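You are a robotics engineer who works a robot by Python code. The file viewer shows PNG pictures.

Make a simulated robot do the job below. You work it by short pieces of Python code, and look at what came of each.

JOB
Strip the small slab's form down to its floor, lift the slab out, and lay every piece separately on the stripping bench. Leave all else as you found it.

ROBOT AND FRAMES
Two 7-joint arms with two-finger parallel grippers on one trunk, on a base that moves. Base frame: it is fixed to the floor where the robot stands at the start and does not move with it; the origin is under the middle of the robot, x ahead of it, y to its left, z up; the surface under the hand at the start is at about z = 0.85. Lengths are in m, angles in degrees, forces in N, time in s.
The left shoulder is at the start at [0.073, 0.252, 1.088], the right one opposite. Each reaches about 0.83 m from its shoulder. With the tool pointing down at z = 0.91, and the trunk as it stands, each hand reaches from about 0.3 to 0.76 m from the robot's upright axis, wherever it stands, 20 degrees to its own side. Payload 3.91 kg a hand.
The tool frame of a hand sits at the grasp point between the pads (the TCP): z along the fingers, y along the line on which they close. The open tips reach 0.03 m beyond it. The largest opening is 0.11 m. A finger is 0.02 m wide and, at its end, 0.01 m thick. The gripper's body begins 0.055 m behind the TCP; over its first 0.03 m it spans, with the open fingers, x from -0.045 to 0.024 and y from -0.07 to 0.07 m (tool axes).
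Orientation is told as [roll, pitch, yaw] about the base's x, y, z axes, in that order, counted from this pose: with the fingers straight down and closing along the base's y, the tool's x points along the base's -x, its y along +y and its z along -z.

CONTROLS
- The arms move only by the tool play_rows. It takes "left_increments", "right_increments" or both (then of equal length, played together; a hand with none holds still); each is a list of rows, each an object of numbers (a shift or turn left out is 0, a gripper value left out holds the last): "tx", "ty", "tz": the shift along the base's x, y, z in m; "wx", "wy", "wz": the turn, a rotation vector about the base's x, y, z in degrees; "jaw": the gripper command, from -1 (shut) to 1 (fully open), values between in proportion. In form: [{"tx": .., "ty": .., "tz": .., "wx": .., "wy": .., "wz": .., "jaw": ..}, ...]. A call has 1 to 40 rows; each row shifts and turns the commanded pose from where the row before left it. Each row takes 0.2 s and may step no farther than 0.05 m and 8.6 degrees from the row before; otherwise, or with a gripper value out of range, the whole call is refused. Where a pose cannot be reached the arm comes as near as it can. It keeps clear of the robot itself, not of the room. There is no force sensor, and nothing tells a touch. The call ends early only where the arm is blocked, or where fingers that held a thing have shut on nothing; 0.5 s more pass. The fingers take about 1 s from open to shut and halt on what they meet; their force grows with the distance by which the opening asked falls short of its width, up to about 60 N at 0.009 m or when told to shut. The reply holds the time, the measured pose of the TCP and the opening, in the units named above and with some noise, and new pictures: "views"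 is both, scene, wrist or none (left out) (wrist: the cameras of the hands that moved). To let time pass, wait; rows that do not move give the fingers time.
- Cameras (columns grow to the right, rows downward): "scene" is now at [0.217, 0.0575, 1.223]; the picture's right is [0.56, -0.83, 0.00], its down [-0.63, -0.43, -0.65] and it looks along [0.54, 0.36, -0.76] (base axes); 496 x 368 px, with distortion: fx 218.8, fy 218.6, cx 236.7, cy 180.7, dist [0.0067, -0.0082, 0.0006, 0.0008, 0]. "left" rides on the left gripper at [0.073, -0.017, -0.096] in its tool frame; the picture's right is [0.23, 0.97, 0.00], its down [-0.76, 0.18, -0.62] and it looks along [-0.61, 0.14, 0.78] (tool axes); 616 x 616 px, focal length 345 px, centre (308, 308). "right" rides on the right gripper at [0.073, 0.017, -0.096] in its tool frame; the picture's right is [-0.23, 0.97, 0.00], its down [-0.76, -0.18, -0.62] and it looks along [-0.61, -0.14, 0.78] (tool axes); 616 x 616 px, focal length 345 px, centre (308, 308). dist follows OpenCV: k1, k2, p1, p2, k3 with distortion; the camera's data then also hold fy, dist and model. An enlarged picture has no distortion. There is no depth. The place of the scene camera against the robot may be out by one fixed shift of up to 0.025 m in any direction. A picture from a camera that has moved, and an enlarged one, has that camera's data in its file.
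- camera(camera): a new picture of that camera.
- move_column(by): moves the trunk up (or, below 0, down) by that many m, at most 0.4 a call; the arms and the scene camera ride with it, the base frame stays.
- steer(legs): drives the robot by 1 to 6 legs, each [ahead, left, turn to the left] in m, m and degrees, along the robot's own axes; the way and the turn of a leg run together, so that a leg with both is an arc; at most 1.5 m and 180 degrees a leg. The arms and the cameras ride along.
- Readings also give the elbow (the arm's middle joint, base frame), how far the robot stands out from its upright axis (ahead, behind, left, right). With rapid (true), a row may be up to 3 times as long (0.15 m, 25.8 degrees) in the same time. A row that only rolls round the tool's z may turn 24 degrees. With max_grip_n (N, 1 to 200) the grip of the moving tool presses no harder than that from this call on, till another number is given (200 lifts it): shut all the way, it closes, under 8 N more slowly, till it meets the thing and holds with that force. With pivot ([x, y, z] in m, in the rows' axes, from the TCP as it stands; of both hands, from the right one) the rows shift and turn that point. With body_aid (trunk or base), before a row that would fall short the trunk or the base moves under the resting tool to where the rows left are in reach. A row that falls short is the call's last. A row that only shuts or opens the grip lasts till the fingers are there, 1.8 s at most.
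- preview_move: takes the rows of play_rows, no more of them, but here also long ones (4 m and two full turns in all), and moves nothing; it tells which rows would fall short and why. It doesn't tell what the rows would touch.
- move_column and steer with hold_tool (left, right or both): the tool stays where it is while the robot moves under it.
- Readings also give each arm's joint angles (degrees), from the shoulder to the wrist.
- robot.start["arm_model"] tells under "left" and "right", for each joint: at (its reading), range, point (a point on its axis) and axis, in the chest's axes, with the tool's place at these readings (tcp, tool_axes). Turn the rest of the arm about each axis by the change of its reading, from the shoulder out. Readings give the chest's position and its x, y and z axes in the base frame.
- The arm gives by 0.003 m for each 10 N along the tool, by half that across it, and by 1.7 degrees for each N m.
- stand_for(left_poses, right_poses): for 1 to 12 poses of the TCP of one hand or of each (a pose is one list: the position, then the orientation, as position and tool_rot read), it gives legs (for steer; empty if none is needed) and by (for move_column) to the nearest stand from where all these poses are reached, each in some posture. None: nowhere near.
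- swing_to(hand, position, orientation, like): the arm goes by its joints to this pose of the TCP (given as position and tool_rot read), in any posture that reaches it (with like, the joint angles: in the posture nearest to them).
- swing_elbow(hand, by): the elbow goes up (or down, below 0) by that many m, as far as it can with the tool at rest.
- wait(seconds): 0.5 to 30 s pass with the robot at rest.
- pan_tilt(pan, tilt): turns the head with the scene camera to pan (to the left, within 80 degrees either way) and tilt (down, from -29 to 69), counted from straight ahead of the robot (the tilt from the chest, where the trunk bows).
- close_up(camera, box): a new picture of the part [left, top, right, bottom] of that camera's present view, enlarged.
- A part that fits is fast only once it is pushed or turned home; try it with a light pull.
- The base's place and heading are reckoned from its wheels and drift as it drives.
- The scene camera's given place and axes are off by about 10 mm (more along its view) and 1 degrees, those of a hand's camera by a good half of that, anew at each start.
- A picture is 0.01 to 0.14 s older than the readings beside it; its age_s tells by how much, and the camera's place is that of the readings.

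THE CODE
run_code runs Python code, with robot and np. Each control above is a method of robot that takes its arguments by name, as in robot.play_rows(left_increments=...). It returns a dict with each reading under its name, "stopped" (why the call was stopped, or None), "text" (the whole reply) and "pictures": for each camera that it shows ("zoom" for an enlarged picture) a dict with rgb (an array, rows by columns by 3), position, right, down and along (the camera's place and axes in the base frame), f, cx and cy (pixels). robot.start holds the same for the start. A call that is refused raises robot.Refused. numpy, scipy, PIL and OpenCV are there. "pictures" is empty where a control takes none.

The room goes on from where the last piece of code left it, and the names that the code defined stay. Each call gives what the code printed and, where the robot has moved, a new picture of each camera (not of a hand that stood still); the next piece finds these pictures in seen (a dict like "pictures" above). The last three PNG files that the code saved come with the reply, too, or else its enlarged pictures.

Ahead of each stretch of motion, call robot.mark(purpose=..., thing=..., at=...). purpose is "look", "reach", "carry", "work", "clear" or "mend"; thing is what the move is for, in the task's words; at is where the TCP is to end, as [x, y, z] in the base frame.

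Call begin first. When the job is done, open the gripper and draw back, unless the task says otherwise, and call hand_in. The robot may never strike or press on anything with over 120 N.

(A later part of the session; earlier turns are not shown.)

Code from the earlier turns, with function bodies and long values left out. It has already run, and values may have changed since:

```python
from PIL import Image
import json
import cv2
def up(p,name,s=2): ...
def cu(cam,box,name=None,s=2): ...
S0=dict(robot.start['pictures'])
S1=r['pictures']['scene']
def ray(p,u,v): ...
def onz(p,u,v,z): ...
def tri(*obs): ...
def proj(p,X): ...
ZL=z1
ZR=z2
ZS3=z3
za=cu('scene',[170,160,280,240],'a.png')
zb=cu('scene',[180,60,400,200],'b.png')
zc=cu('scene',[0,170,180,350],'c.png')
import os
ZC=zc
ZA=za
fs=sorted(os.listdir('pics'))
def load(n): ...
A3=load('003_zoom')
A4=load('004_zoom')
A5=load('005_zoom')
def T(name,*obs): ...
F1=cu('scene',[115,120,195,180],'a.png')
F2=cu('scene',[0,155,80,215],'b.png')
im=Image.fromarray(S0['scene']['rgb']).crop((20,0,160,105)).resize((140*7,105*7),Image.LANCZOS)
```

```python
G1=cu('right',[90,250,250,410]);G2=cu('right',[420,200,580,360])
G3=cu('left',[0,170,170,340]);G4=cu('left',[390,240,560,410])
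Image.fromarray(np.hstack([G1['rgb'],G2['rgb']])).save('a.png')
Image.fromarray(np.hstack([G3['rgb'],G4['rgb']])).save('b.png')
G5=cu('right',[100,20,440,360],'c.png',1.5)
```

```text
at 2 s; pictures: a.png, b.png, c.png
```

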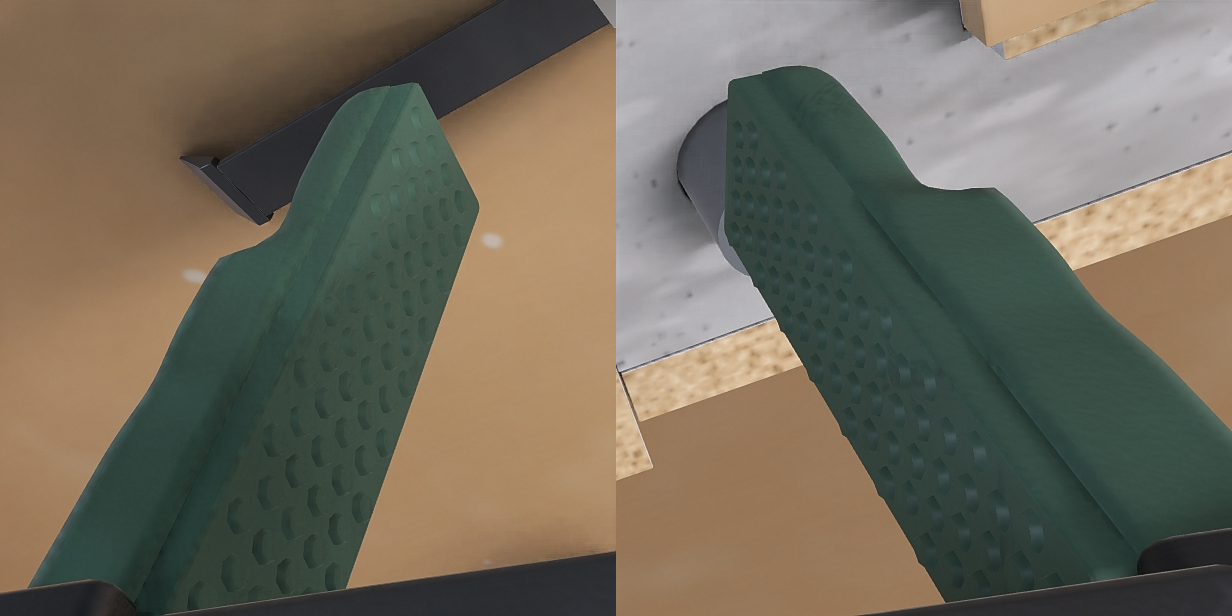

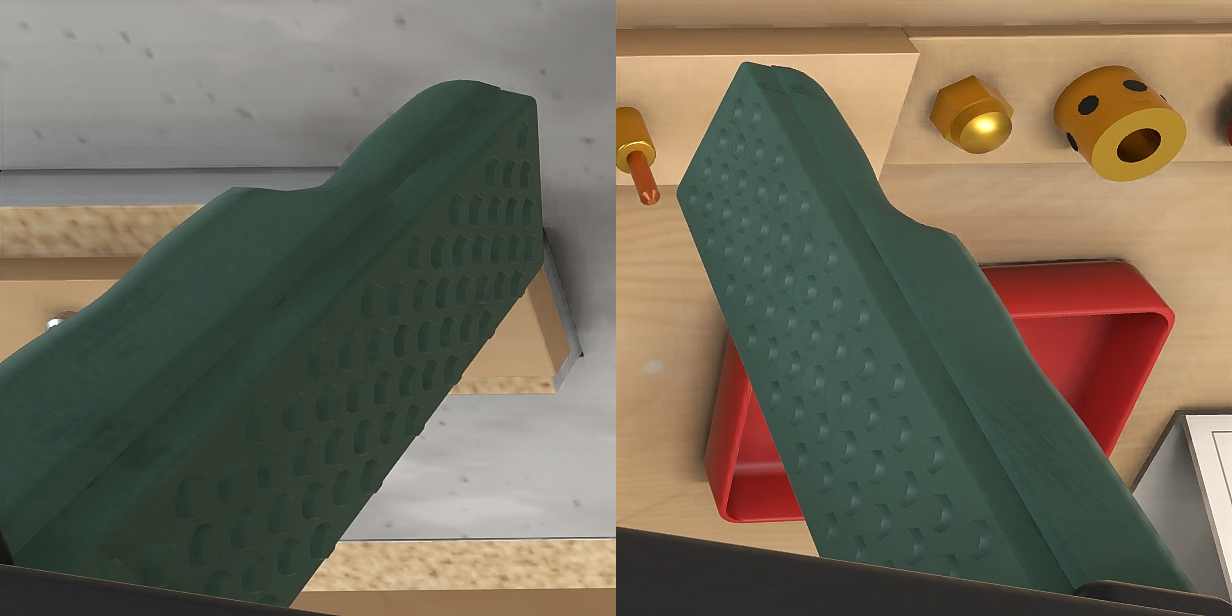

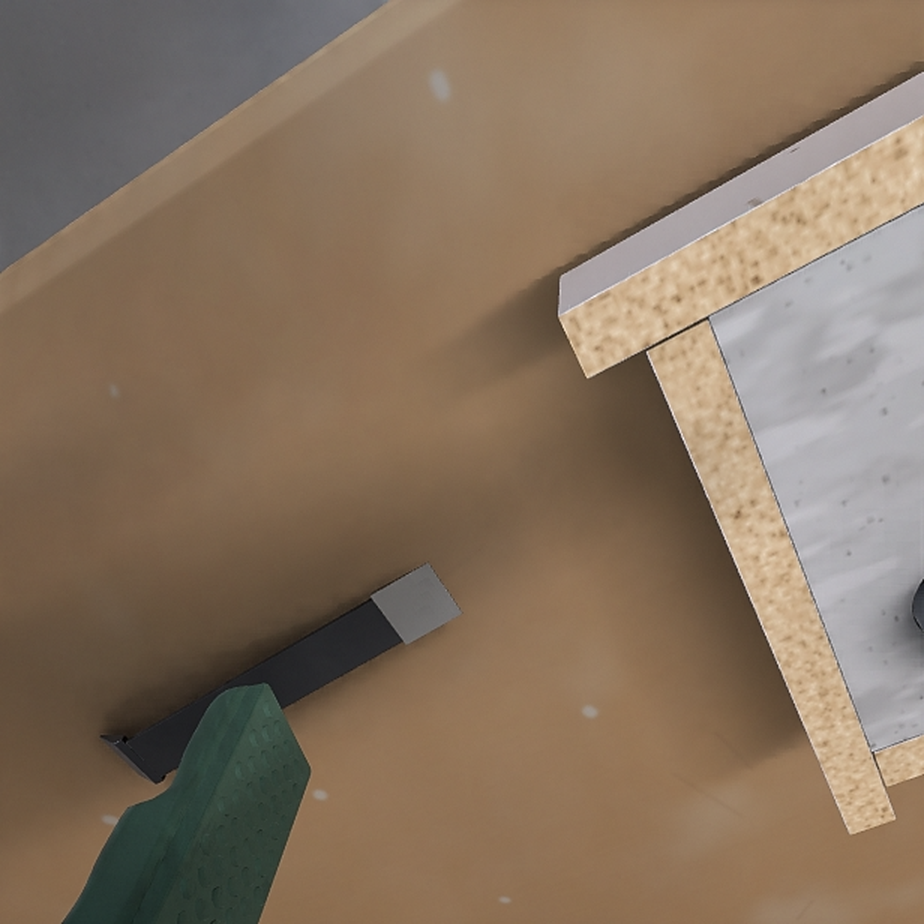

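```python
from scipy.optimize import least_squares
from scipy.spatial.transform import Rotation as Rot
OBS=[]  # (cam, pic, name, u, v, sigma_px)
def O(cam,p,s,pts,sig=None):
    for n,(u,v) in pts.items():
        OBS.append((cam,p,n,(u+.5)/s-.5,(v+.5)/s-.5,sig or max(1.2/s,p['f']*0.0012)))
O('scene',A3,2,{'t_Lno':(105,364),'t_Lni':(219,401),'t_snl':(370,213),'t_Nlo':(301,306),'b_Lno':(213,585)})
O('scene',A5,2,{'t_sfl':(200,151),'t_Fli':(58,117),'t_Flo':(95,75),'h_nr':(854,511),'h_fr':(889,418),'k_nr':(791,591),'x_knr':(783,666),'h_nl':(153,341),'h_fl':(210,263),'k_nl':(165,435)})
O('scene',A4,2,{'t_Nro':(812,486),'t_Nri':(821,352),'b_Nro':(655,680),'t_snr':(501,254)})
O('scene',ZS3,2,{'t_sfr':(250,138),'t_Rfo':(299,97),'t_Rfi':(257,90),'g_1':(425,340),'g_2':(623,259),'g_3':(780,455),'g_4':(458,121),'x_pry1':(497,480),'x_pry2':(503,535),'g_6':(65,22)})
O('scene',ZC,2,{'t_Nro':(700,389),'t_Nri':(679,350),'b_Nro':(739,454),'t_Rfo':(487,61),'t_Rfi':(445,78),'t_sfr':(460,125),'t_snr':(570,412),'g_1':(756,146),'g_5':(859,598),'x_pry1':(863,205),'x_pry2':(888,237),'g_6':(251,116),'h_fr':(182,312),'h_nr':(183,369),'x_knr':(221,450)})
O('scene',ZA,2,{'g_3':(404,210),'g_7':(774,117),'g_2':(70,86),'x_pry1':(125,551),'x_pry2':(186,624),'x_pry3':(786,246)})
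O('left',ZL,1.5,{'t_Lno':(426,99),'t_Lni':(343,99),'t_snl':(378,279),'t_Nlo':(359,192),'b_Lno':(473,82),'t_sfl':(491,801),'t_Fli':(598,800),'t_Flo':(601,839)})
O('right',ZR,1.5,{'t_Nro':(71,375),'t_Nri':(100,437),'b_Nro':(73,334),'t_snr':(223,377),'t_sfr':(388,815),'t_Rfo':(366,898),'t_Rfi':(411,883),'g_1':(101,775),'h_nr':(637,500),'h_fr':(650,583),'k_nr':(644,435),'x_knr':(612,417)})
O('right',G5,1.5,{'g_5':(440,85),'g_3':(320,795),'g_2':(504,900),'x_pry1':(463,612),'x_pry2':(429,563),'x_pry3':(100,735)})
O('right',G1,1,{'g_7':(194,275)})
# fingertip corners: name f_<hand>_<sx>_<sy> in base axes at start
O('right',G1,1,{'f_r_-_-':(418,81),'f_r_+_-':(480,208)})
O('right',G2,1,{'f_r_-_+':(729-616,79),'f_r_+_+':(725-616,232)})
O('left',G3,1,{'f_l_-_-':(536,95),'f_l_+_-':(544,262)})
O('left',G4,1,{'f_l_-_+':(743-616,60),'f_l_+_+':(676-616,193)})
O('scene',F1,2,{'f_r_-_-':(448,577)})
O('scene',F2,2,{'f_r_-_+':(288,555),'f_r_+_+':(345,390)})
O('scene',S0['scene'],7,{'f_l_-_+':(339+140,463),'f_l_+_+':(422+140,428)},0.7)
TCP0={'l':np.array([0.3502,0.3803,1.114]),'r':np.array([0.431,0.0074,1.1208])}
CAL={'scene':np.zeros(10),'left':np.zeros(10),'right':np.zeros(10)}
def corr(cam,p,c=None):
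    c=CAL[cam] if c is None else c
    R=np.column_stack([p['right'],p['down'],p['along']])
    U,_,Vt=np.linalg.svd(R);R=U@Vt
    q={k:v for k,v in p.items()}
    q['position']=np.array(p['position'])+R@c[:3]+c[6:9]
    R2=R@Rot.from_rotvec(c[3:6]).as_matrix()
    q['right'],q['down'],q['along']=R2.T
    return q
PT={}
def BA(verbose=True):
    names=sorted({o[2] for o in OBS if not o[2].startswith('f_')})
    planes=sorted({n.split('_')[0] for n in names if not n.startswith('x_')})
    z0={'t':.95,'b':.9,'g':.86,'h':.98,'k':.97}
    x0=[CAL['scene'][:9],CAL['left'][:6],CAL['right'][:6],[0.009,0.0555,0.03],[z0.get(k,.9) for k in planes]]
    for n in names:
        if n in PT: x0.append(PT[n])
        else:
            o=[o for o in OBS if o[2]==n][0]; x0.append(onz(o[1],o[3],o[4],z0.get(n.split('_')[0],.9)))
    x0=np.concatenate(x0)
    def unpack(x):
        c={'scene':np.r_[x[:9],0],'left':np.r_[x[9:15],0,0,0,0],'right':np.r_[x[15:21],0,0,0,0]}
        fg=x[21:24];zs=dict(zip(planes,x[24:24+len(planes)]));P=dict(zip(names,x[24+len(planes):].reshape(-1,3)))
        return c,fg,zs,P
    def res(x):
        c,fg,zs,P=unpack(x);r=[];cache={}
        for cam,p,n,u,v,s in OBS:
            if n.startswith('f_'):
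                _,h,sx,sy=n.split('_');X=TCP0[h]+[fg[0]*(1 if sx=='+' else -1),fg[1]*(1 if sy=='+' else -1),-fg[2]]
            else: X=P[n]
            if id(p) not in cache: cache[id(p)]=corr(cam,p,c[cam])
            r+=list((proj(cache[id(p)],X)-[u,v])/s)
        for n in names:
            k=n.split('_')[0]
            if k!='x': r.append((P[n][2]-zs[k])/0.0003)
        r+=list(x[:3]/.008)+list(x[3:6]/.015)+list(x[6:9]/.012)
        for o in (9,15): r+=list(x[o:o+3]/.004)+list(x[o+3:o+6]/.008)
        r+=list((fg-[0.009,0.0555,0.03])/[.002,.001,.001])
        return np.array(r)
    s=least_squares(res,x0,loss='soft_l1',x_scale=0.01)
    c,fg,zs,P=unpack(s.x);CAL.update(c);PT.update(P)
    r=res(s.x)[:2*len(OBS)].reshape(-1,2)
    print('rms',np.sqrt((r**2).mean()),'finger',fg,{k:round(v,4) for k,v in zs.items()})
    for k in c: print(k,c[k][:3],np.degrees(c[k][3:6]),c[k][6:9])
    for o,e in zip(OBS,r):
        if np.abs(e).max()>2.5: print('out',o[0],o[2],e)
    if verbose:
        for n in names: print(n,P[n])
    return zs
zs=BA()
```

```text
rms 0.4102238858818138 finger [0.0097 0.0555 0.0301] {'b': np.float64(0.8856), 'g': np.float64(0.8485), 'h': np.float64(0.967), 'k': np.float64(0.9569), 't': np.float64(0.9381)}
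scene [-0.0008  0.0017  0.0004] [-0.5586 -0.3768 -0.0253] [-0.0102 -0.0088 -0.0023]
left [0.0082 0.0048 0.004 ] [0.329  0.0948 0.0207] [0. 0. 0.]
right [-0.006  -0.0031 -0.0116] [-0.3332  0.0053 -0.2948] [0. 0. 0.]
b_Lno [0.317  0.3057 0.8857]
b_Nro [0.409  0.0039 0.8855]
g_1 [ 0.6023 -0.0272  0.8484]
g_2 [ 0.718  -0.1013  0.8484]
g_3 [ 0.6224 -0.1747  0.8484]
g_4 [ 0.7898 -0.0036  0.8485]
g_5 [ 0.3536 -0.0232  0.8485]
g_6 [0.7529 0.2417 0.8485]
g_7 [ 0.6136 -0.29    0.8485]
h_fl [0.4607 0.2821 0.967 ]
h_fr [0.4926 0.153  0.967 ]
h_nl [0.4363 0.2761 0.967 ]
h_nr [0.4673 0.1469 0.967 ]
k_nl [0.4256 0.266  0.9569]
k_nr [0.454  0.1507 0.9569]
t_Fli [0.5134 0.3727 0.9381]
t_Flo [0.5314 0.3765 0.9381]
t_Lni [0.3213 0.2878 0.9381]
t_Lno [0.317 0.306 0.938]
t_Nlo [0.3394 0.2912 0.9381]
t_Nri [0.4274 0.0082 0.9382]
t_Nro [0.4095 0.0037 0.9381]
t_Rfi [0.62   0.0935 0.9381]
t_Rfo [0.6246 0.0755 0.9382]
t_sfl [0.5217 0.3362 0.9382]
t_sfr [0.5834 0.0852 0.9381]
t_snl [0.3577 0.2959 0.9381]
t_snr [0.4194 0.0446 0.9382]
x_knr [0.4541 0.1502 0.9384]
x_pry1 [ 0.537  -0.0715  0.8487]
x_pry2 [ 0.5112 -0.079   0.8478]
x_pry3 [ 0.5626 -0.2662  0.8485]
at 2 s; pictures: none, as the robot has not moved
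```

```python
C0=np.mean([PT[k] for k in ('t_sfl','t_sfr','t_snl','t_snr')],0);C0[2]=0
V=PT['t_sfl']+PT['t_snl']-PT['t_sfr']-PT['t_snr'];V[2]=0;V/=np.linalg.norm(V);U=np.array([V[1],-V[0],0]);Z=np.array([0,0,1.])
YAW=np.degrees(np.arctan2(U[1],U[0]));print(C0,U,V,YAW)
def toF(X): d=np.array(X)-C0; return np.array([d@U,d@V,d[2]])
def frF(u,v,z): return C0+u*U+v*V+z*Z
for n in sorted(PT): print(n,toF(PT[n]))
def onpl(p,u,v,P0,n):
    o,d=ray(p,u,v); return o+d*((np.array(P0)-o)@n)/(d@n)
a3=corr('scene',A3)
print('black line',toF(onpl(a3,258/2,483/2,PT['t_Lni'],V)),toF(onpl(a3,328/2,386/2,PT['t_Lni'],V)),toF(onpl(a3,333/2,400/2,PT['t_Lni'],V)),toF(onpl(a3,318/2,624/2,PT['t_Lni'],V)))
print('pin',toF(onpl(a3,580/2,567/2,PT['t_Nlo'],U)),toF(onpl(corr('scene',A4),81/2,463/2,PT['t_Nlo'],U)))
zl=corr('left',ZL);print('pinL',toF(onpl(zl,499/1.5,303/1.5,PT['t_Lno'],V)),toF(onpl(zl,553/1.5,672/1.5,PT['t_Lno'],V)))
zc_=corr('scene',ZC);zs3=corr('scene',ZS3)
print('pipe base',[toF(onz(zs3,u/2,v/2,.938)) for u,v in ((95,180),(173,190),(135,211))])
for z in (.96,.965,.97): print(z,[toF(onz(zs3,u/2,v/2,z)) for u,v in ((110,128),(188,135),(149,131))])
def ortho(pics,z,ur=(-.3,.55),vr=(-1.0,.35),s=900):
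    us=np.arange(ur[1],ur[0],-1/s);vs=np.arange(vr[1],vr[0],-1/s)
    G=C0+us[:,None,None]*U+vs[None,:,None]*V+z*Z
    out=np.zeros(G.shape,np.uint8)
    for p in pics:
        d=G-p['position'];w=d@p['along'];x=d@p['right']/w;y=d@p['down']/w
        if 'dist' in p:
            k1,k2,p1,p2,k3=p['dist'];r2=np.minimum(x*x+y*y,3);k=1+k1*r2+k2*r2*r2
            x,y=x*k+2*p1*x*y+p2*(r2+2*x*x),y*k+p1*(r2+2*y*y)+2*p2*x*y
        mx=(p['cx']+p['f']*x).astype(np.float32);my=(p['cy']+p.get('fy',p['f'])*y).astype(np.float32)
        H,W=p['rgb'].shape[:2];ok=(w>0)&(mx>=0)&(mx<W-1)&(my>=0)&(my<H-1)
        im=cv2.remap(np.asarray(p['rgb'],np.uint8),mx,my,cv2.INTER_CUBIC);out[ok]=im[ok]
    for u in np.arange(np.ceil(ur[0]*10)/10,ur[1],.1):
        r=int((ur[1]-u)*s);cv2.line(out,(0,r),(out.shape[1],r),(0,255,255),1);cv2.putText(out,'%.1f'%u,(2,r-2),0,.45,(255,255,0),1)
    for v in np.arange(np.ceil(vr[0]*10)/10,vr[1],.1):
        c=int((vr[1]-v)*s);cv2.line(out,(c,0),(c,out.shape[0]),(0,255,255),1);cv2.putText(out,'%.1f'%v,(c+2,12),0,.45,(255,255,0),1)
    return out
Image.fromarray(ortho([corr('scene',S1),corr('scene',S0['scene'])],.8485)).save('a.png')
print('robot',toF([0,0,0]),'Lsh',toF([.073,.252,0]),'Rsh',toF([.073,-.252,0]))
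```

```text
[0.4705 0.1905 0.    ] [0.9711 0.2386 0.    ] [-0.2386  0.9711  0.    ] 13.803694578746597
b_Lno [-0.1216  0.1485  0.8857]
b_Nro [-0.1043 -0.1664  0.8855]
g_1 [ 0.076  -0.2428  0.8484]
g_2 [ 0.1706 -0.3424  0.8484]
g_3 [ 0.0603 -0.3908  0.8484]
g_4 [ 0.2637 -0.2646  0.8485]
g_5 [-0.1645 -0.1796  0.8485]
g_6 [ 0.2864 -0.0176  0.8485]
g_7 [ 0.0243 -0.5007  0.8485]
h_fl [0.0123 0.0913 0.967 ]
h_fr [ 0.0125 -0.0417  0.967 ]
h_nl [-0.0128  0.0914  0.967 ]
h_nr [-0.0135 -0.0416  0.967 ]
k_nl [-0.0256  0.0841  0.9569]
k_nr [-0.0255 -0.0347  0.9569]
t_Fli [0.0851 0.1668 0.9381]
t_Flo [0.1035 0.1661 0.9381]
t_Lni [-0.1217  0.1302  0.9381]
t_Lno [-0.1215  0.1489  0.938 ]
t_Nlo [-0.1033  0.1292  0.9381]
t_Nri [-0.0854 -0.1667  0.9382]
t_Nro [-0.1038 -0.1668  0.9381]
t_Rfi [ 0.122  -0.1299  0.9381]
t_Rfo [ 0.1222 -0.1484  0.9382]
t_sfl [0.0845 0.1293 0.9382]
t_sfr [ 0.0845 -0.1292  0.9381]
t_snl [-0.0845  0.1293  0.9381]
t_snr [-0.0845 -0.1295  0.9382]
x_knr [-0.0256 -0.0352  0.9384]
x_pry1 [ 0.002  -0.2703  0.8487]
x_pry2 [-0.0249 -0.2714  0.8478]
x_pry3 [-0.0196 -0.4654  0.8485]
black line [-0.1215  0.1302  0.9192] [-0.103   0.1302  0.9197] [-0.1031  0.1302  0.9166] [-0.122   0.1302  0.885 ]
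pin [-0.1033  0.0944  0.8924] [-0.1033 -0.0899  0.8921]
pinL [-0.069   0.1489  0.896 ] [0.0564 0.1489 0.8986]
pipe base [array([ 0.0322, -0.0689,  0.938 ]), array([ 0.0375, -0.1017,  0.938 ]), array([ 0.0189, -0.0884,  0.938 ])]
0.96 [array([ 0.0413, -0.0692,  0.96  ]), array([ 0.0479, -0.1008,  0.96  ]), array([ 0.0449, -0.085 ,  0.96  ])]
0.965 [array([ 0.0349, -0.0693,  0.965 ]), array([ 0.0414, -0.1003,  0.965 ]), array([ 0.0385, -0.0848,  0.965 ])]
0.97 [array([ 0.0285, -0.0694,  0.97  ]), array([ 0.0349, -0.0998,  0.97  ]), array([ 0.032 , -0.0846,  0.97  ])]
robot [-0.5024 -0.0727  0.    ] Lsh [-0.3714  0.1546  0.    ] Rsh [-0.4916 -0.3348  0.    ]
at 2 s; pictures: a.png
```

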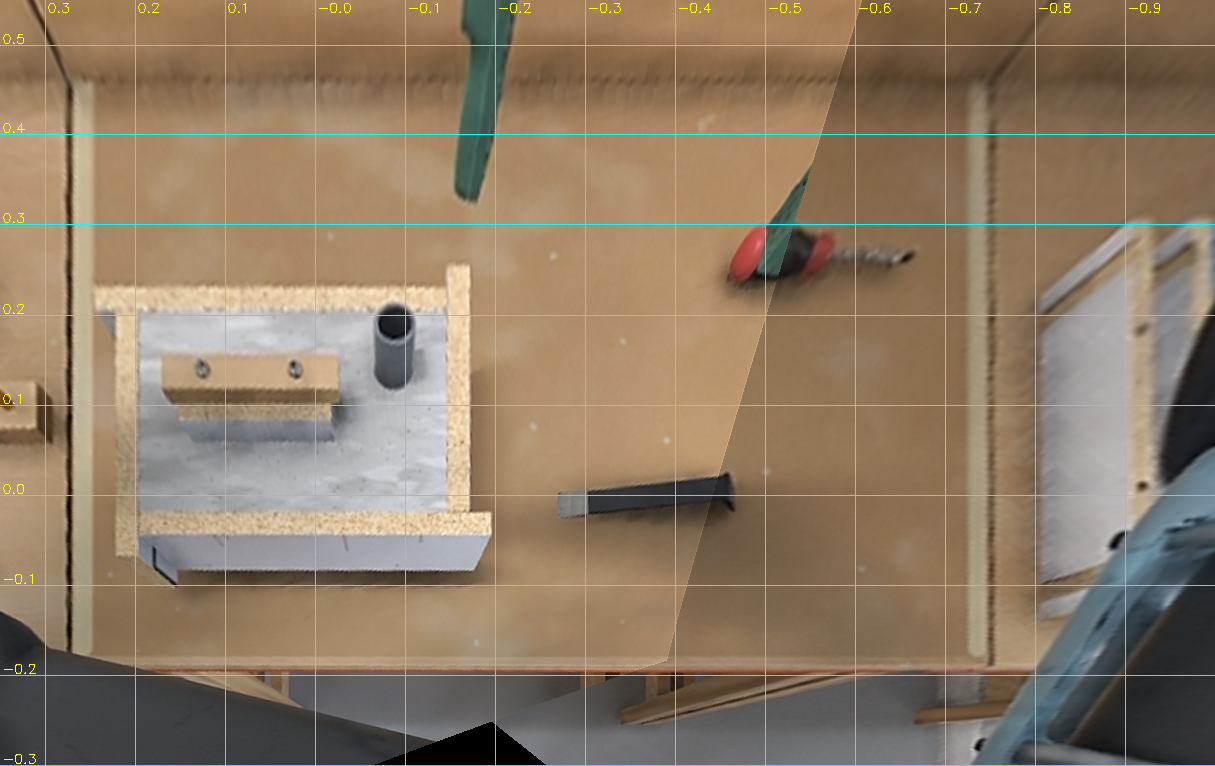

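```python
H1=cu('right',[500,130,604,234],'a.png',1.5)
H2=cu('scene',[180,105,262,165],'b.png')
H3=cu('scene',[40,180,160,270],'c.png')
```

```text
at 2 s; pictures: a.png, b.png, c.png
```

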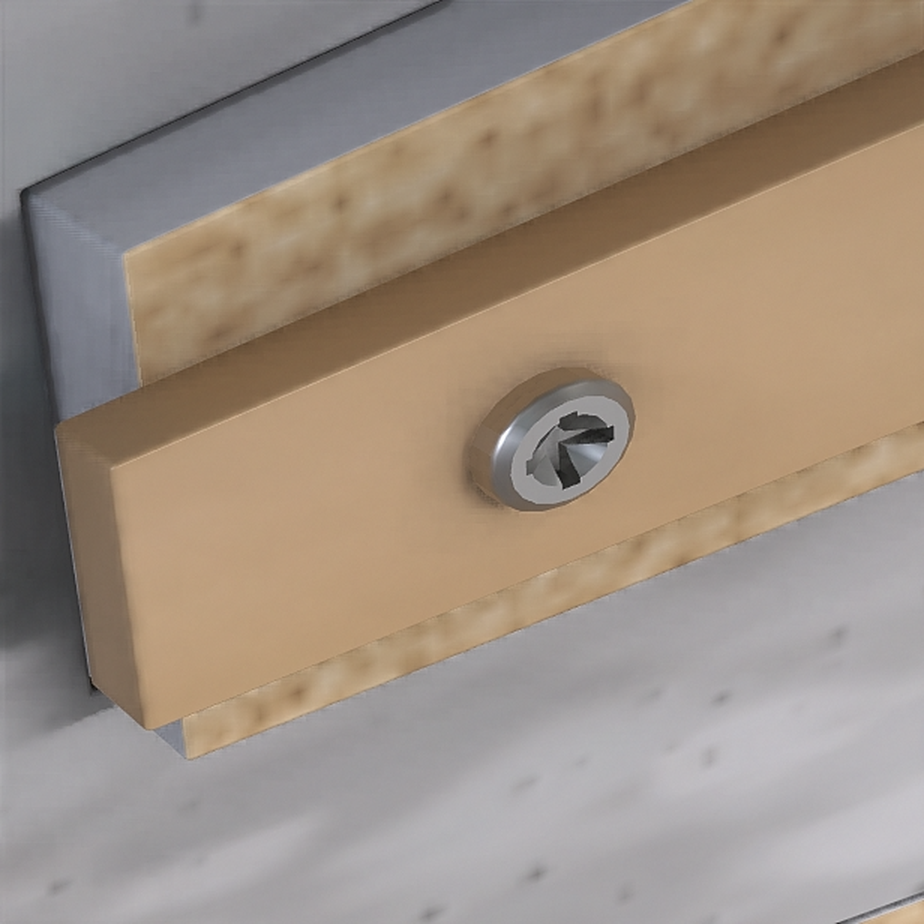

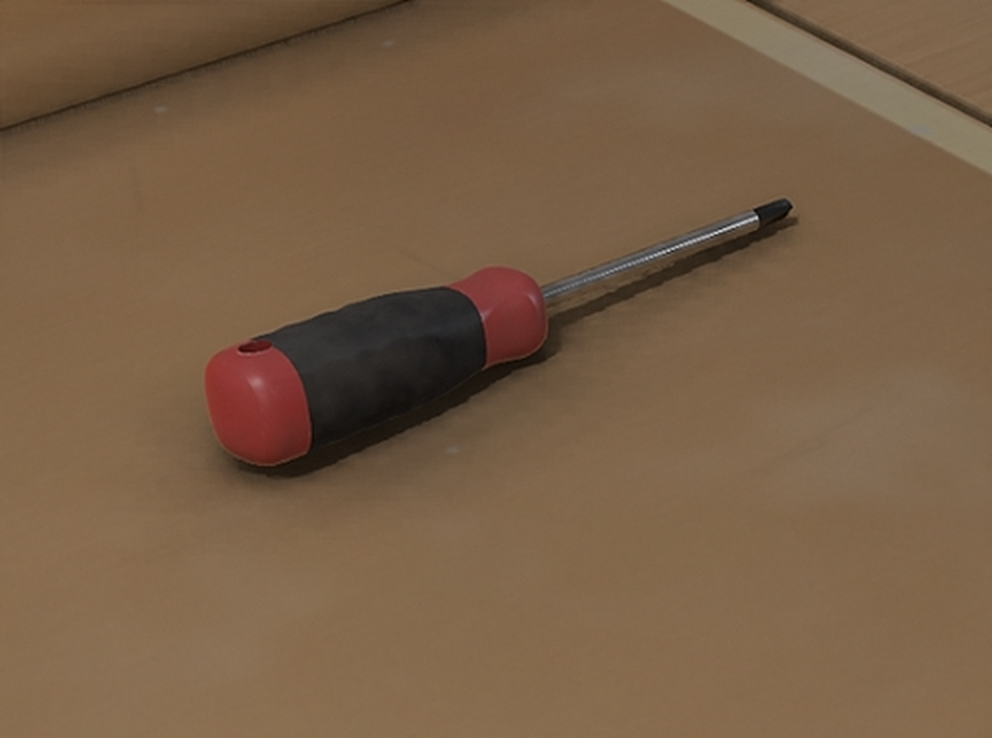

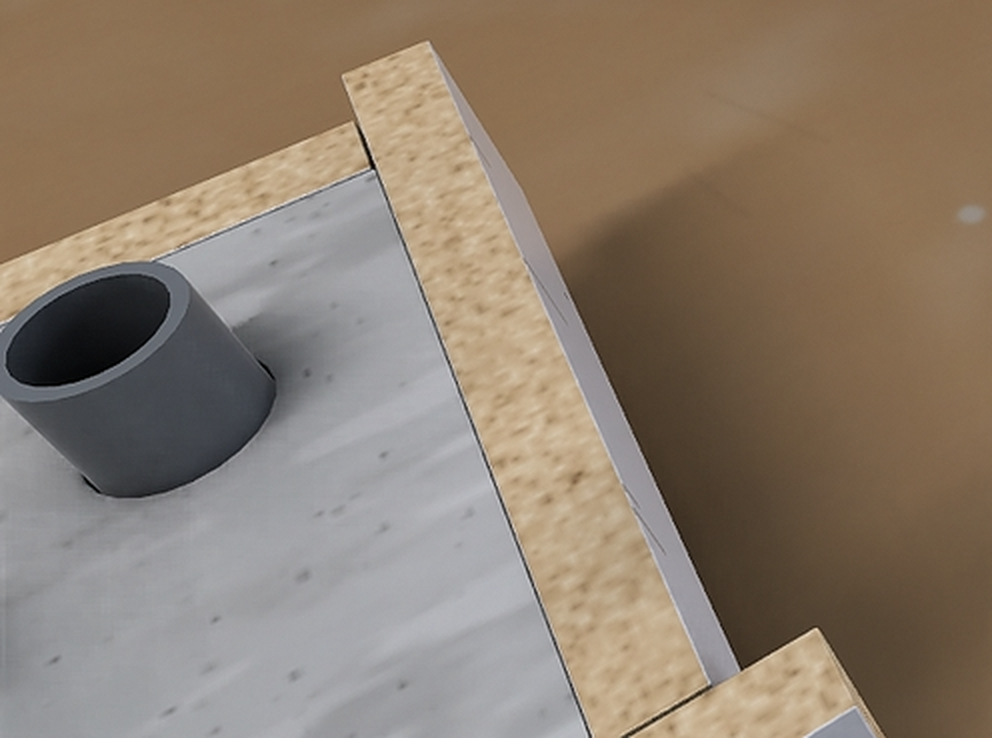

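```python
from scipy.spatial.transform import Slerp
from scipy.ndimage import gaussian_filter1d
R0=Rot.from_matrix(np.diag([-1.,1,-1]))
def RZ(a): return Rot.from_euler('z',a,degrees=True)
def RA(ax,a): return Rot.from_rotvec(np.array(ax,float)*np.radians(a))
def J(o): return float(np.clip(o/0.055-1,-1,1))
CMD={'left':[TCP0['l'].copy(),RZ(0),0.11],'right':[TCP0['r'].copy(),RZ(0),0.11]}
LAST={}
def plan(hand,wps,step=0.04,ang=7.5,n=None,start=None,blend=0.5):
    """smooth poses through waypoints (pos,Rot,opening[,step]); eased ends"""
    s0=start or CMD[hand]
    P=[np.array(s0[0])];Rs=[s0[1]];Js=[s0[2]];T=[0.]
    for w in wps:
        p=np.array(w[0],float);r=w[1] if w[1] is not None else Rs[-1];j=w[2] if len(w)>2 and w[2] is not None else Js[-1]
        st=w[3] if len(w)>3 else step
        T.append(T[-1]+max(np.linalg.norm(p-P[-1])/st,np.degrees((r*Rs[-1].inv()).magnitude())/ang,abs(j-Js[-1])/0.02,1e-3))
        P.append(p);Rs.append(r);Js.append(j)
    T=np.array(T);dt=0.02;pad=2.2*blend
    t=np.arange(-pad,T[-1]+pad+dt,dt);tc=np.clip(t,0,T[-1])
    q=Slerp(T,Rot.concatenate(Rs))(tc).as_quat()
    for i in range(1,len(q)):
        if q[i]@q[i-1]<0:q[i]*=-1
    D=np.column_stack([np.interp(tc,T,np.array(P)[:,k]) for k in range(3)]+[np.interp(tc,T,Js),q])
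    D=gaussian_filter1d(D,blend/dt,axis=0,mode='nearest',truncate=2.2)
    N=max(n or 0,int(np.ceil(t[-1]-t[0]-0.3)))
    idx=np.round(np.linspace(0,len(t)-1,N+1)).astype(int)[1:]
    out=[(D[i,:3],Rot.from_quat(D[i,4:]),D[i,3]) for i in idx];out[-1]=(P[-1],Rs[-1],Js[-1])
    return out
def torows(hand,poses,start=None):
    p,r,_=start or CMD[hand];rows=[]
    for P,R,o in poses:
        d=P-p;w=np.degrees((R*r.inv()).as_rotvec())
        rows.append(dict(tx=float(d[0]),ty=float(d[1]),tz=float(d[2]),wx=float(w[0]),wy=float(w[1]),wz=float(w[2]),jaw=J(o)));p,r=P,R
    return rows
def meas(r,h): return np.array(r[h+'_position']),Rot.from_euler('xyz',r[h+'_tool_rot'],degrees=True)
def rep(r,hs):
    for h in hs:
        p,R=meas(r,h);e=p-CMD[h][0];w=np.degrees((R*CMD[h][1].inv()).as_rotvec())
        print(h,'F',toF(p),'err mm uvz',np.round(np.array([e@U,e@V,e[2]])*1000,1),'rot err',np.round([w@U,w@V,w[2]],1),'open',r[h+'_opening'],'q',r[h+'_joint angles'],'t',r['clock'],'stop',r['stopped'])
def play(ps,**kw):
    N=len(next(iter(ps.values())))
    for i in range(0,N,40):
        r=robot.play_rows(**{h+'_increments':torows(h,p[i:i+40]) for h,p in ps.items()},**kw)
        for h,p in ps.items(): CMD[h]=list(p[i:i+40][-1])
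        LAST.update(r)
        if r['stopped']: print(r['text']);break
    rep(r,ps);return r
def go(hand,wps,step=0.04,ang=7.5,blend=0.5,**kw): return play({hand:plan(hand,wps,step,ang,blend=blend)},**kw)
def go2(lw,rw,step=0.04,ang=7.5,blend=0.5,**kw):
    n=max(len(plan('left',lw,step,ang,blend=blend)),len(plan('right',rw,step,ang,blend=blend)))
    return play({'left':plan('left',lw,step,ang,n,blend=blend),'right':plan('right',rw,step,ang,n,blend=blend)},**kw)
def grip(hand,o,**kw): return play({hand:[(CMD[hand][0],CMD[hand][1],o)]},**kw)
def prev(hand,poses):
    r=robot.preview_move(**{hand+'_increments':torows(hand,[(np.array(p),R,0.05) for p,R in poses])});print(r['text']);return r
def mark(p,t,at): robot.mark(purpose=p,thing=t,at=[float(x) for x in at])
ZB_=0.849
RN=RZ(YAW+90)
prev('right',[(frF(-.0945,-.160,.995),RN),(frF(-.0945,-.160,.94),RN),(frF(-.13,-.160,.94),RN),(frF(-.1,-.5,.94),RN),(frF(-.13,-.5,.89),RA(V,-55)*RN)])
RR=RZ(YAW)
prev('right',[(frF(.1145,-.139,.995),RR),(frF(.1145,-.139,.94),RR),(frF(.05,-.56,.96),RR),(frF(.05,-.62,.89),RA(U,55)*RR)])
prev('left',[(frF(-.1145,.139,.995),RR),(frF(-.1145,.139,.94),RR),(frF(-.1145,.18,.94),RR),(frF(-.1145,.22,.89),RA(U,-55)*RR)])
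RF=RZ(YAW-90)
prev('left',[(frF(.0945,.16,.995),RF),(frF(.0945,.16,.94),RF),(frF(.15,.16,.94),RF),(frF(.21,.16,.89),RA(V,55)*RF)])
```

```text
every row is in reach
right hand would fall short: row 1, 2, 4 (row 1: the arm would meet the robot's body; short by 0.034 m and 2.0 degrees; no clear posture reaches the last pose from here; it does with the base 0.1 m ahead and 0.0 to the left and the trunk moved by -0.15; with body_aid the robot looks for a place from which the rows are in reach)
every row is in reach
left hand would fall short: row 4 (row 4: joint 2 at its end (1 is at the shoulder); short by 0.045 m and 32.0 degrees; no clear posture reaches the last pose from here; it does with the base 0.2 m ahead and 0.0 to the left; with body_aid the robot looks for a place from which the rows are in reach)
at 2 s; pictures: scene
```

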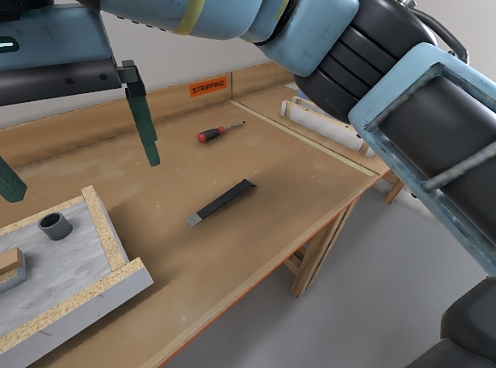

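```python
mark('look','form',CMD['right'][0])
r=robot.pan_tilt(pan=5,tilt=62)
S2=r['pictures']['scene'];up(S2,'a.png',2)
print(S2['position'],S2['along'])
```

```text
[0.2143 0.0071 1.2031] [ 0.4689  0.0401 -0.8823]
at 3 s; pictures: scene, a.png
```

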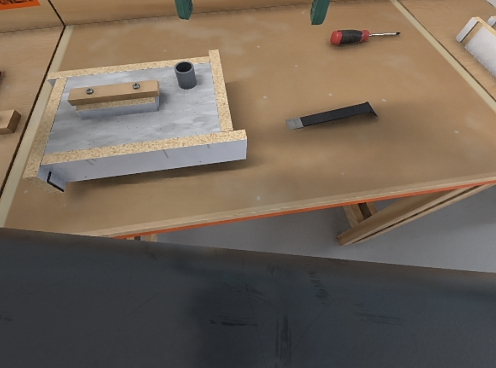

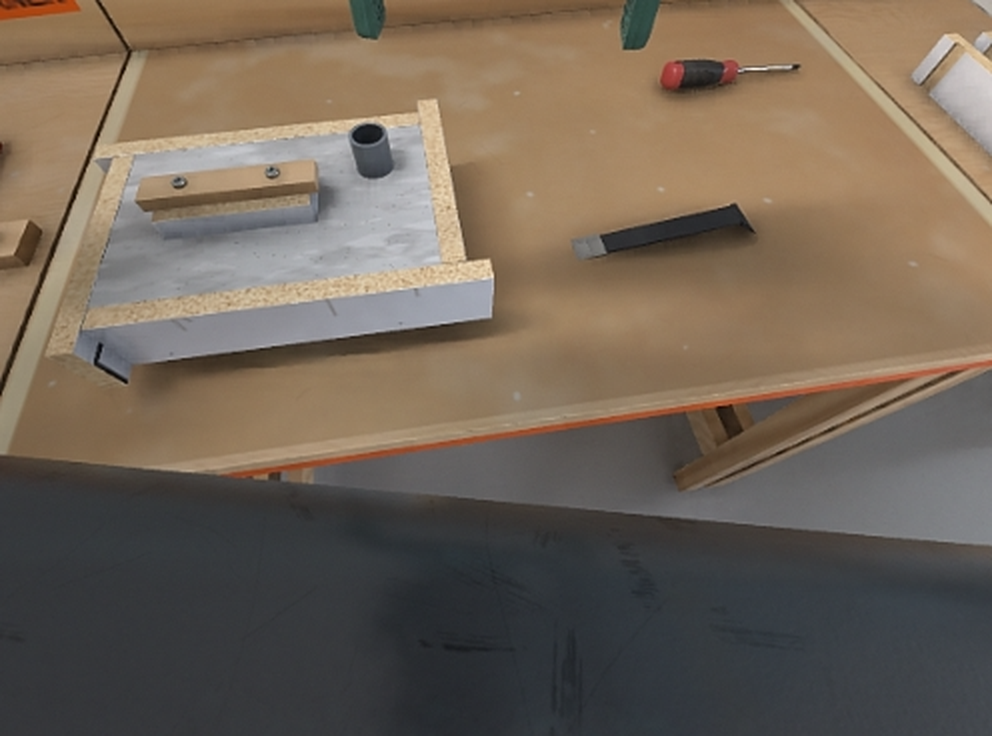

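```python
s2=corr('scene',S2)
print('leg foot',[toF(onz(s2,u/2,v/2,0)) for u,v in ((673,472),(680,491))], toF(onz(corr('scene',S1),584/2,580/2,0)),toF(onz(corr('scene',S1),596/2,596/2,0)))
AM=robot.start['arm_model']
def fk(h,q,cp,cR):
    m=AM[h];Rm=np.eye(3);t=np.zeros(3);pts=[]
    for i in range(7):
        p=np.array(m['point'][i]);pts.append(Rm@p+t)
        a=np.array(m['axis'][i]);Ri=Rot.from_rotvec(a/np.linalg.norm(a)*np.radians(q[i]-m['at'][i])).as_matrix()
        t=t+Rm@(p-Ri@p);Rm=Rm@Ri
    P=cp+cR@(Rm@np.array(m['tcp'])+t);A=cR@Rm@np.array(m['tool_axes']).T
    return P,A,[cp+cR@x for x in pts]
cp=np.array(robot.start['chest position']);cR=np.array(robot.start['chest axes']).T
for h in ('left','right'):
    P,A,pts=fk(h,AM[h]['at'],cp,cR);print(P,A.round(2),np.array(pts))
    q=list(AM[h]['at']);q[3]=10;P,A,pts=fk(h,q,cp,cR);print('max',np.linalg.norm(pts[5]-pts[1]))
def pose(p,R): return [float(x) for x in list(p)+list(R.as_euler('xyz',degrees=True))]
RR2=RZ(YAW+180)
r=robot.stand_for(left_poses=[pose(frF(-.1145,.139,.94),RR),pose(frF(.0945,.16,.995),RF),pose(frF(.14,.16,.94),RF),pose(frF(.08,.22,.89),RA(U,-55)*RR),pose(frF(-.16,.22,.89),RA(U,-55)*RR),pose(frF(.21,.08,.89),RR),pose(frF(.21,.08,.97),RR)],
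 right_poses=[pose(frF(-.0945,-.16,.94),RN),pose(frF(-.13,-.55,.89),RA(V,-55)*RN),pose(frF(.1145,-.139,.995),RR2),pose(frF(.21,-.11,.89),RR),pose(frF(.21,-.11,.97),RR)])
print(r['text'])
```

```text
leg foot [array([-0.1061, -0.6947,  0.    ]), array([-0.1571, -0.6949,  0.    ])] [-0.1133 -0.7006  0.    ] [-0.1596 -0.6944  0.    ]
[0.3498 0.3804 1.1141] [[-1. -0.  0.]
 [-0.  1. -0.]
 [-0. -0. -1.]] [[0.0728 0.1829 1.0869]
 [0.0728 0.2529 1.0869]
 [0.0726 0.3433 1.1293]
 [0.0989 0.5484 1.2407]
 [0.1881 0.5088 1.2727]
 [0.3498 0.3804 1.3041]
 [0.3499 0.3804 1.2491]]
max 0.64272962476828
[0.432  0.0081 1.1202] [[-1.  0. -0.]
 [ 0.  1. -0.]
 [-0. -0. -1.]] [[ 0.0728 -0.1811  1.0869]
 [ 0.0728 -0.2511  1.0869]
 [ 0.1694 -0.2637  1.1089]
 [ 0.3953 -0.2659  1.173 ]
 [ 0.4268 -0.1809  1.2214]
 [ 0.432   0.0081  1.3102]
 [ 0.432   0.0081  1.2552]]
max 0.6427279134694375
legs: None
by: None
at 3 s; pictures: scene
```

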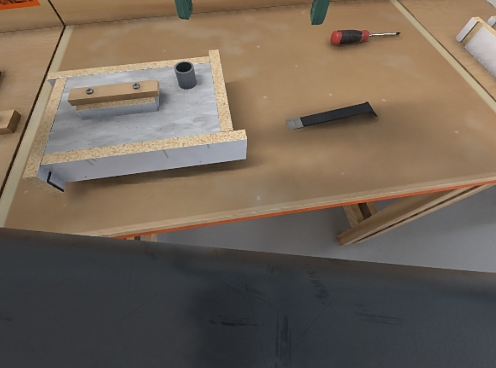

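```python
Lp={'Lear':pose(frF(-.1145,.139,.94),RR),'Fear':pose(frF(.0945,.16,.995),RF),'Fout':pose(frF(.14,.16,.94),RF),'Flay':pose(frF(.08,.22,.89),RA(U,-55)*RR),'Llay':pose(frF(-.16,.22,.89),RA(U,-55)*RR),'slab':pose(frF(.2,.08,.89),RR)}
Rp={'Near':pose(frF(-.0945,-.16,.94),RN),'Nlay':pose(frF(-.13,-.55,.89),RA(V,-55)*RN),'Rear':pose(frF(.1145,-.139,.995),RR2),'slab':pose(frF(.2,-.11,.89),RR)}
def sf(l,r):
    kw={}
    if l:kw['left_poses']=[Lp[k] for k in l]
    if r:kw['right_poses']=[Rp[k] for k in r]
    print(l,r,robot.stand_for(**kw)['text'].replace('\n',' '))
for k in Lp: sf([k],[])
for k in Rp: sf([],[k])
sf(['Lear','Fear','Fout'],['Near','Rear'])
sf(['Lear','Fear','Fout','Flay','Llay'],['Near','Rear','Nlay'])
sf(['slab'],['slab'])
Lp['slab0']=pose(frF(0,.107,.94),RR);Rp['slab0']=pose(frF(0,-.082,.94),RR)
sf(['slab','slab0'],['slab','slab0'])
Lp['slabC']=pose(frF(.13,-.2,.89),RR);Rp['slabC']=pose(frF(.13,-.39,.89),RR)
sf(['slabC','slab0'],['slabC','slab0'])
```

```text
['Lear'] [] legs: [] by: 0.0
['Fear'] [] legs: [] by: 0.0
['Fout'] [] legs: [] by: 0.0
['Flay'] [] legs: [] by: 0.0
['Llay'] [] legs: [] by: 0.0
['slab'] [] legs: [[0.075, 0.0, 0.0]] by: 0.0
[] ['Near'] legs: [] by: 0.0
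[] ['Nlay'] legs: [] by: 0.0
[] ['Rear'] legs: [[0.15, 0.075, 0.0]] by: 0.0
[] ['slab'] legs: [[0.15, 0.075, 0.0], [0.0, 0.0, 15.0]] by: 0.0
['Lear', 'Fear', 'Fout'] ['Near', 'Rear'] legs: [[0.075, 0.075, 0.0], [0.0, 0.0, 15.0]] by: 0.1
['Lear', 'Fear', 'Fout', 'Flay', 'Llay'] ['Near', 'Rear', 'Nlay'] legs: [[0.075, 0.075, 0.0], [0.0, 0.0, 15.0]] by: 0.1
['slab'] ['slab'] legs: [[0.15, 0.075, 0.0], [0.0, 0.0, 15.0]] by: 0.0
['slab', 'slab0'] ['slab', 'slab0'] legs: [[0.15, 0.075, 0.0], [0.0, 0.0, 15.0]] by: 0.0
['slabC', 'slab0'] ['slabC', 'slab0'] legs: [[0.15, 0.0, 0.0]] by: 0.1
at 3 s; pictures: scene
```

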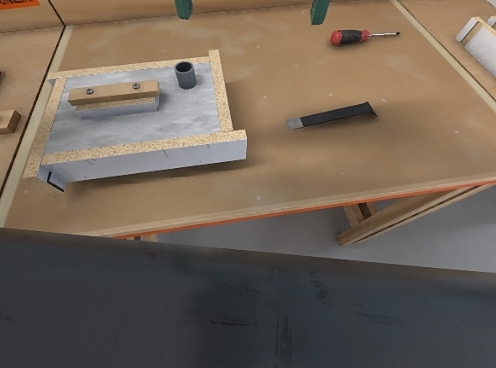

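```python
Lp['Rear']=pose(frF(.1145,-.139,.995),RR);Lp['Rear2']=pose(frF(.1145,-.139,.94),RR2);Lp['Rout']=pose(frF(.1145,-.18,.94),RR2)
sf(['Rear'],[]);sf(['Rear2'],[]);sf(['Rout'],[])
RL=RA(V,-25)*RR
Lp['slab0']=pose(frF(0,.107,.94),RL);Rp['slab0']=pose(frF(0,-.082,.94),RL)
Lp['slabC']=pose(frF(.13,-.2,.89),RL);Rp['slabC']=pose(frF(.13,-.39,.89),RL)
sf(['slabC','slab0'],['slabC','slab0'])
mark('reach','near wall of the form',frF(-.0945,-.160,.940))
r=go('right',[(frF(-.0945,-.160,.992),RN,0.05)])
print(r['chest position'],r['robot x, y, heading'],r['stands out'])
K1=cu('right',[170,110,430,370],'a.png',1.5)
```

```text
['Rear'] [] legs: [[0.075, 0.0, 0.0]] by: 0.0
['Rear2'] [] legs: [[0.075, 0.0, 0.0]] by: 0.0
['Rout'] [] legs: [[0.075, -0.075, 0.0]] by: 0.0
['slabC', 'slab0'] ['slabC', 'slab0'] legs: [[0.075, 0.0, 0.0]] by: 0.1
right F [-0.0931 -0.1605  0.9925] err mm uvz [ 1.4 -0.5  0.5] rot err [ 0.1 -0.  -0. ] open 0.0507 q [126.3, 11.6, -79.6, 103.1, 98.1, -99.9, -11.1] t 6.6 stop None
[0.0557, 0.0009, 1.0966] [-0.0015, 0.0013, 0.1] [0.481, 0.306, 0.627, 0.347]
at 7 s; pictures: scene, right, a.png
```

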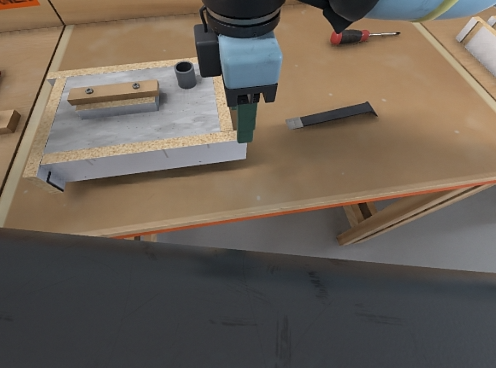

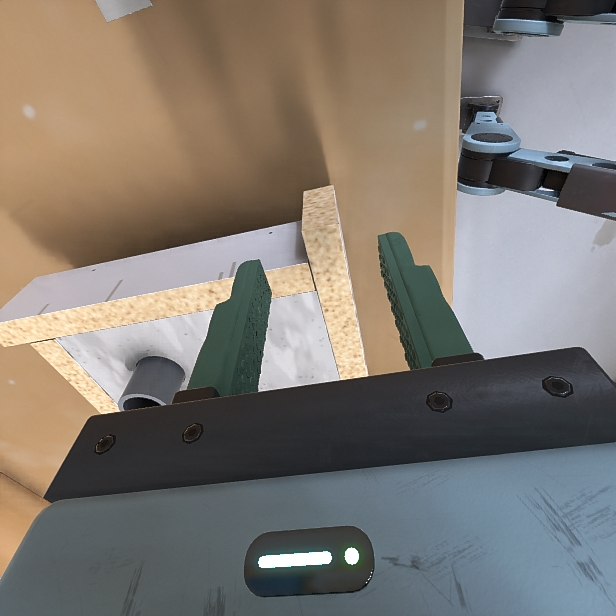

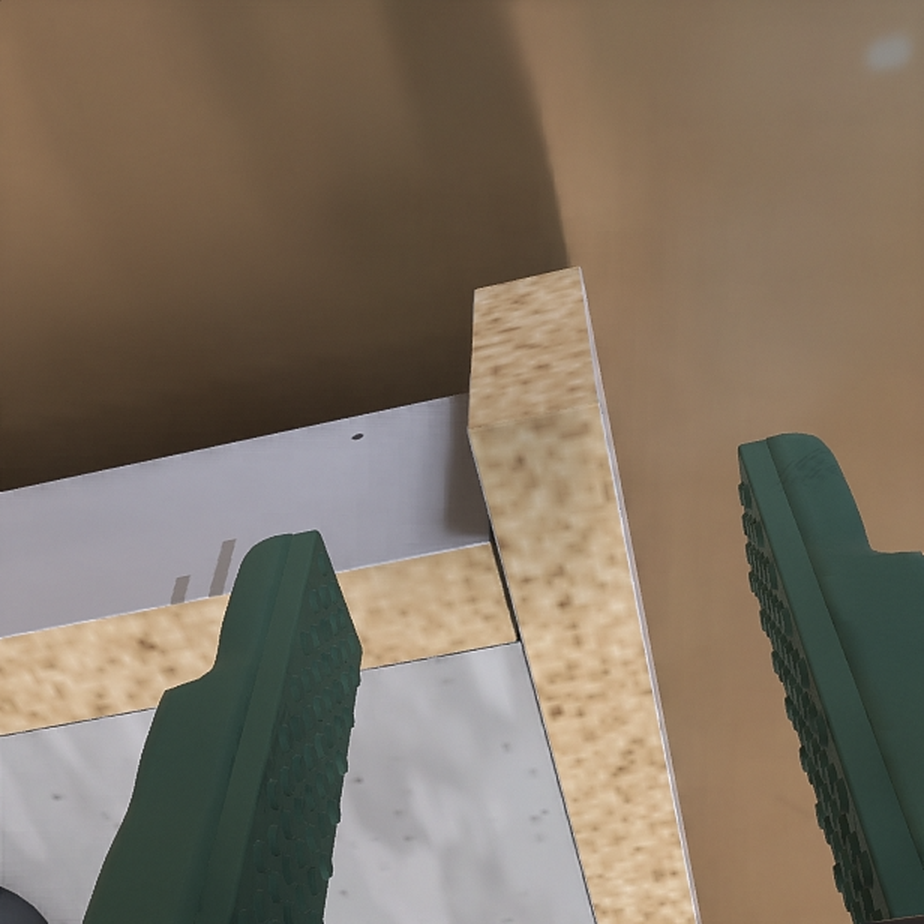

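```python
k1=corr('right',K1)
for n in ('t_Nro','t_Nri','b_Nro','t_snr','g_5'): print(n,proj(k1,PT[n])*1.5)
W1=seen['right']
for n in ('t_Rfo','t_sfr','g_1','x_pry1','x_pry2'): print(n,proj(corr('right',W1),PT[n]))
O('right',K1,1.5,{'t_Nro':(600,404),'t_Nri':(468,430),'b_Nro':(580,267),'t_snr':(521,641),'g_5':(888,52)})
O('right',W1,1,{'g_1':(28.5,111.5),'x_pry1':(107,22),'t_sfr':(56,338)},1.0)
zs=BA(False)
def refit():
    global C0,U,V,YAW
    C0=np.mean([PT[k] for k in ('t_sfl','t_sfr','t_snl','t_snr')],0);C0[2]=0
    V=PT['t_sfl']+PT['t_snl']-PT['t_sfr']-PT['t_snr'];V[2]=0;V/=np.linalg.norm(V);U=np.array([V[1],-V[0],0])
    YAW=np.degrees(np.arctan2(U[1],U[0]));print(C0,YAW)
for n in ('t_Nro','t_Nri','t_snr','t_snl','t_sfr','t_sfl'): print(n,toF(PT[n]))
print(toF(onz(corr('right',K1),489/1.5,542/1.5,zs['t'])))
K2=cu('scene',[205,95,285,165],'a.png')
K3=cu('right',[416,0,616,260],'b.png',1.5)
```

```text
t_Nro [591.3147 420.5329]
t_Nri [462.6836 448.2178]
b_Nro [575.7551 284.5858]
t_snr [512.3093 655.8118]
g_5 [878.0446  67.976 ]
t_Rfo [-18.289  329.7202]
t_sfr [ 55.5422 341.7958]
g_1 [ 27.756  115.1739]
x_pry1 [106.3207  27.2446]
x_pry2 [149.8423  10.4551]
rms 0.9748243516832347 finger [0.0097 0.0555 0.0301] {'b': np.float64(0.8837), 'g': np.float64(0.8474), 'h': np.float64(0.9663), 'k': np.float64(0.9558), 't': np.float64(0.9371)}
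scene [-0.0016  0.0019  0.0003] [-0.4587 -0.2082  0.0297] [-0.0119 -0.0102 -0.0021]
left [0.0079 0.0048 0.004 ] [0.3503 0.1906 0.1056] [0. 0. 0.]
right [-0.005  -0.003  -0.0118] [-0.3429 -0.4041 -0.4259] [0. 0. 0.]
out scene f_r_-_- [-5.3293 -0.5364]
out scene f_r_-_+ [-6.0788  0.0807]
out scene f_r_+_+ [-5.0889 -0.715 ]
t_Nro [-0.1047 -0.1684  0.9371]
t_Nri [-0.0861 -0.1684  0.9371]
t_snr [-0.0852 -0.1309  0.9371]
t_snl [-0.0845  0.1294  0.9371]
t_sfr [ 0.0849 -0.1308  0.9371]
t_sfl [0.0852 0.1293 0.9372]
[-0.085  -0.1502  0.9371]
at 7 s; pictures: a.png, b.png
```

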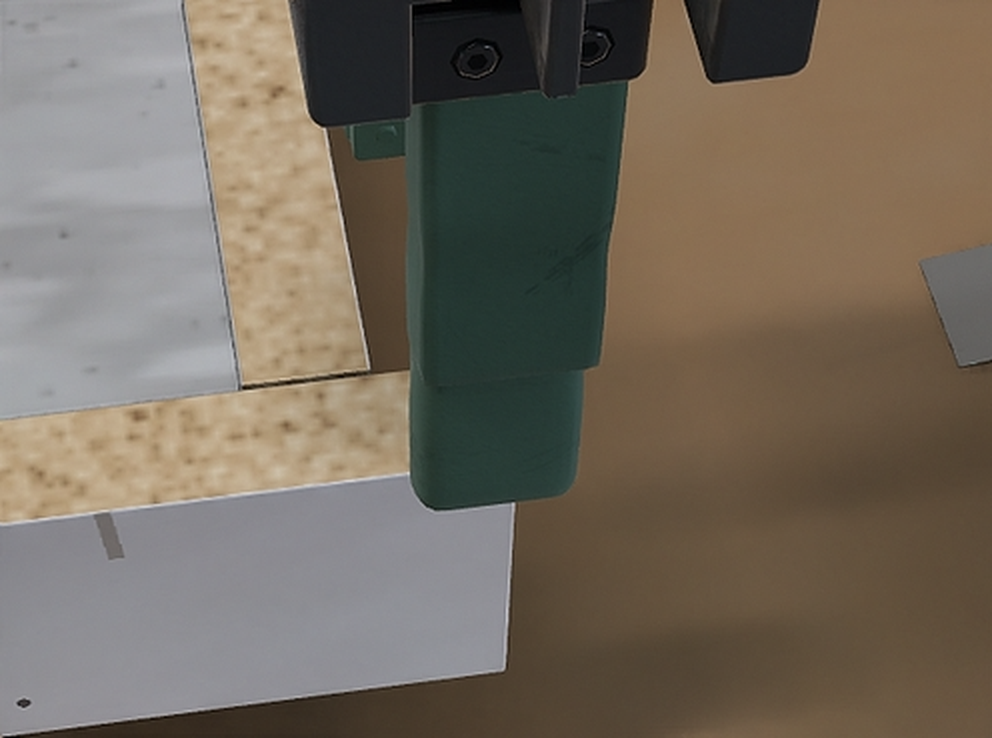

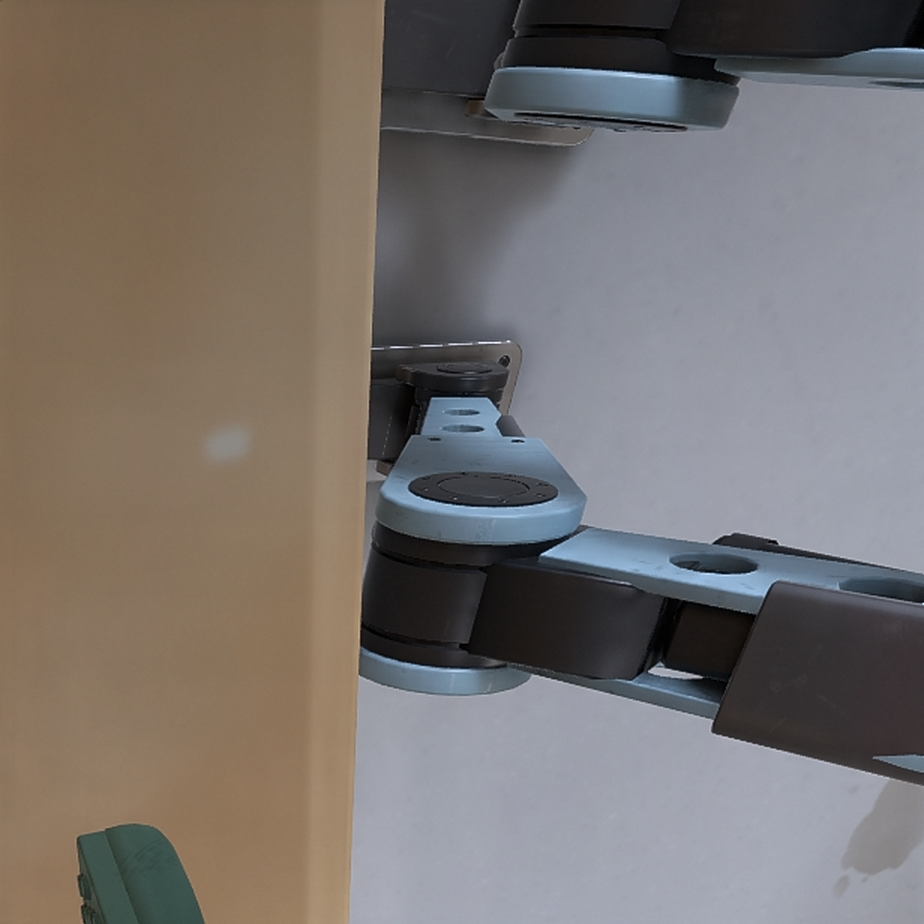

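```python
mark('reach','near wall of the form',frF(-.096,-.1615,.937))
r=go('right',[(frF(-.096,-.1615,.972),RN,0.045),(frF(-.096,-.1615,.937),RN,0.04)],step=0.02)
if not r['stopped'] and r['right_position'][2]<0.940:
    r=grip('right',0)
```

```text
right F [-0.0953 -0.1614  0.9367] err mm uvz [ 0.7  0.1 -0.3] rot err [ 0.1 -0.  -0.1] open 0.0392 q [121.8, 12.7, -84.5, 105.7, 92.8, -95.2, -10.6] t 8.1 stop None
right F [-0.0948 -0.1614  0.9368] err mm uvz [ 1.2  0.1 -0.2] rot err [ 0.1 -0.  -0.1] open 0.0185 q [121.8, 12.7, -84.5, 105.7, 92.7, -95.2, -10.6] t 8.7 stop None
at 9 s; pictures: scene, right
```

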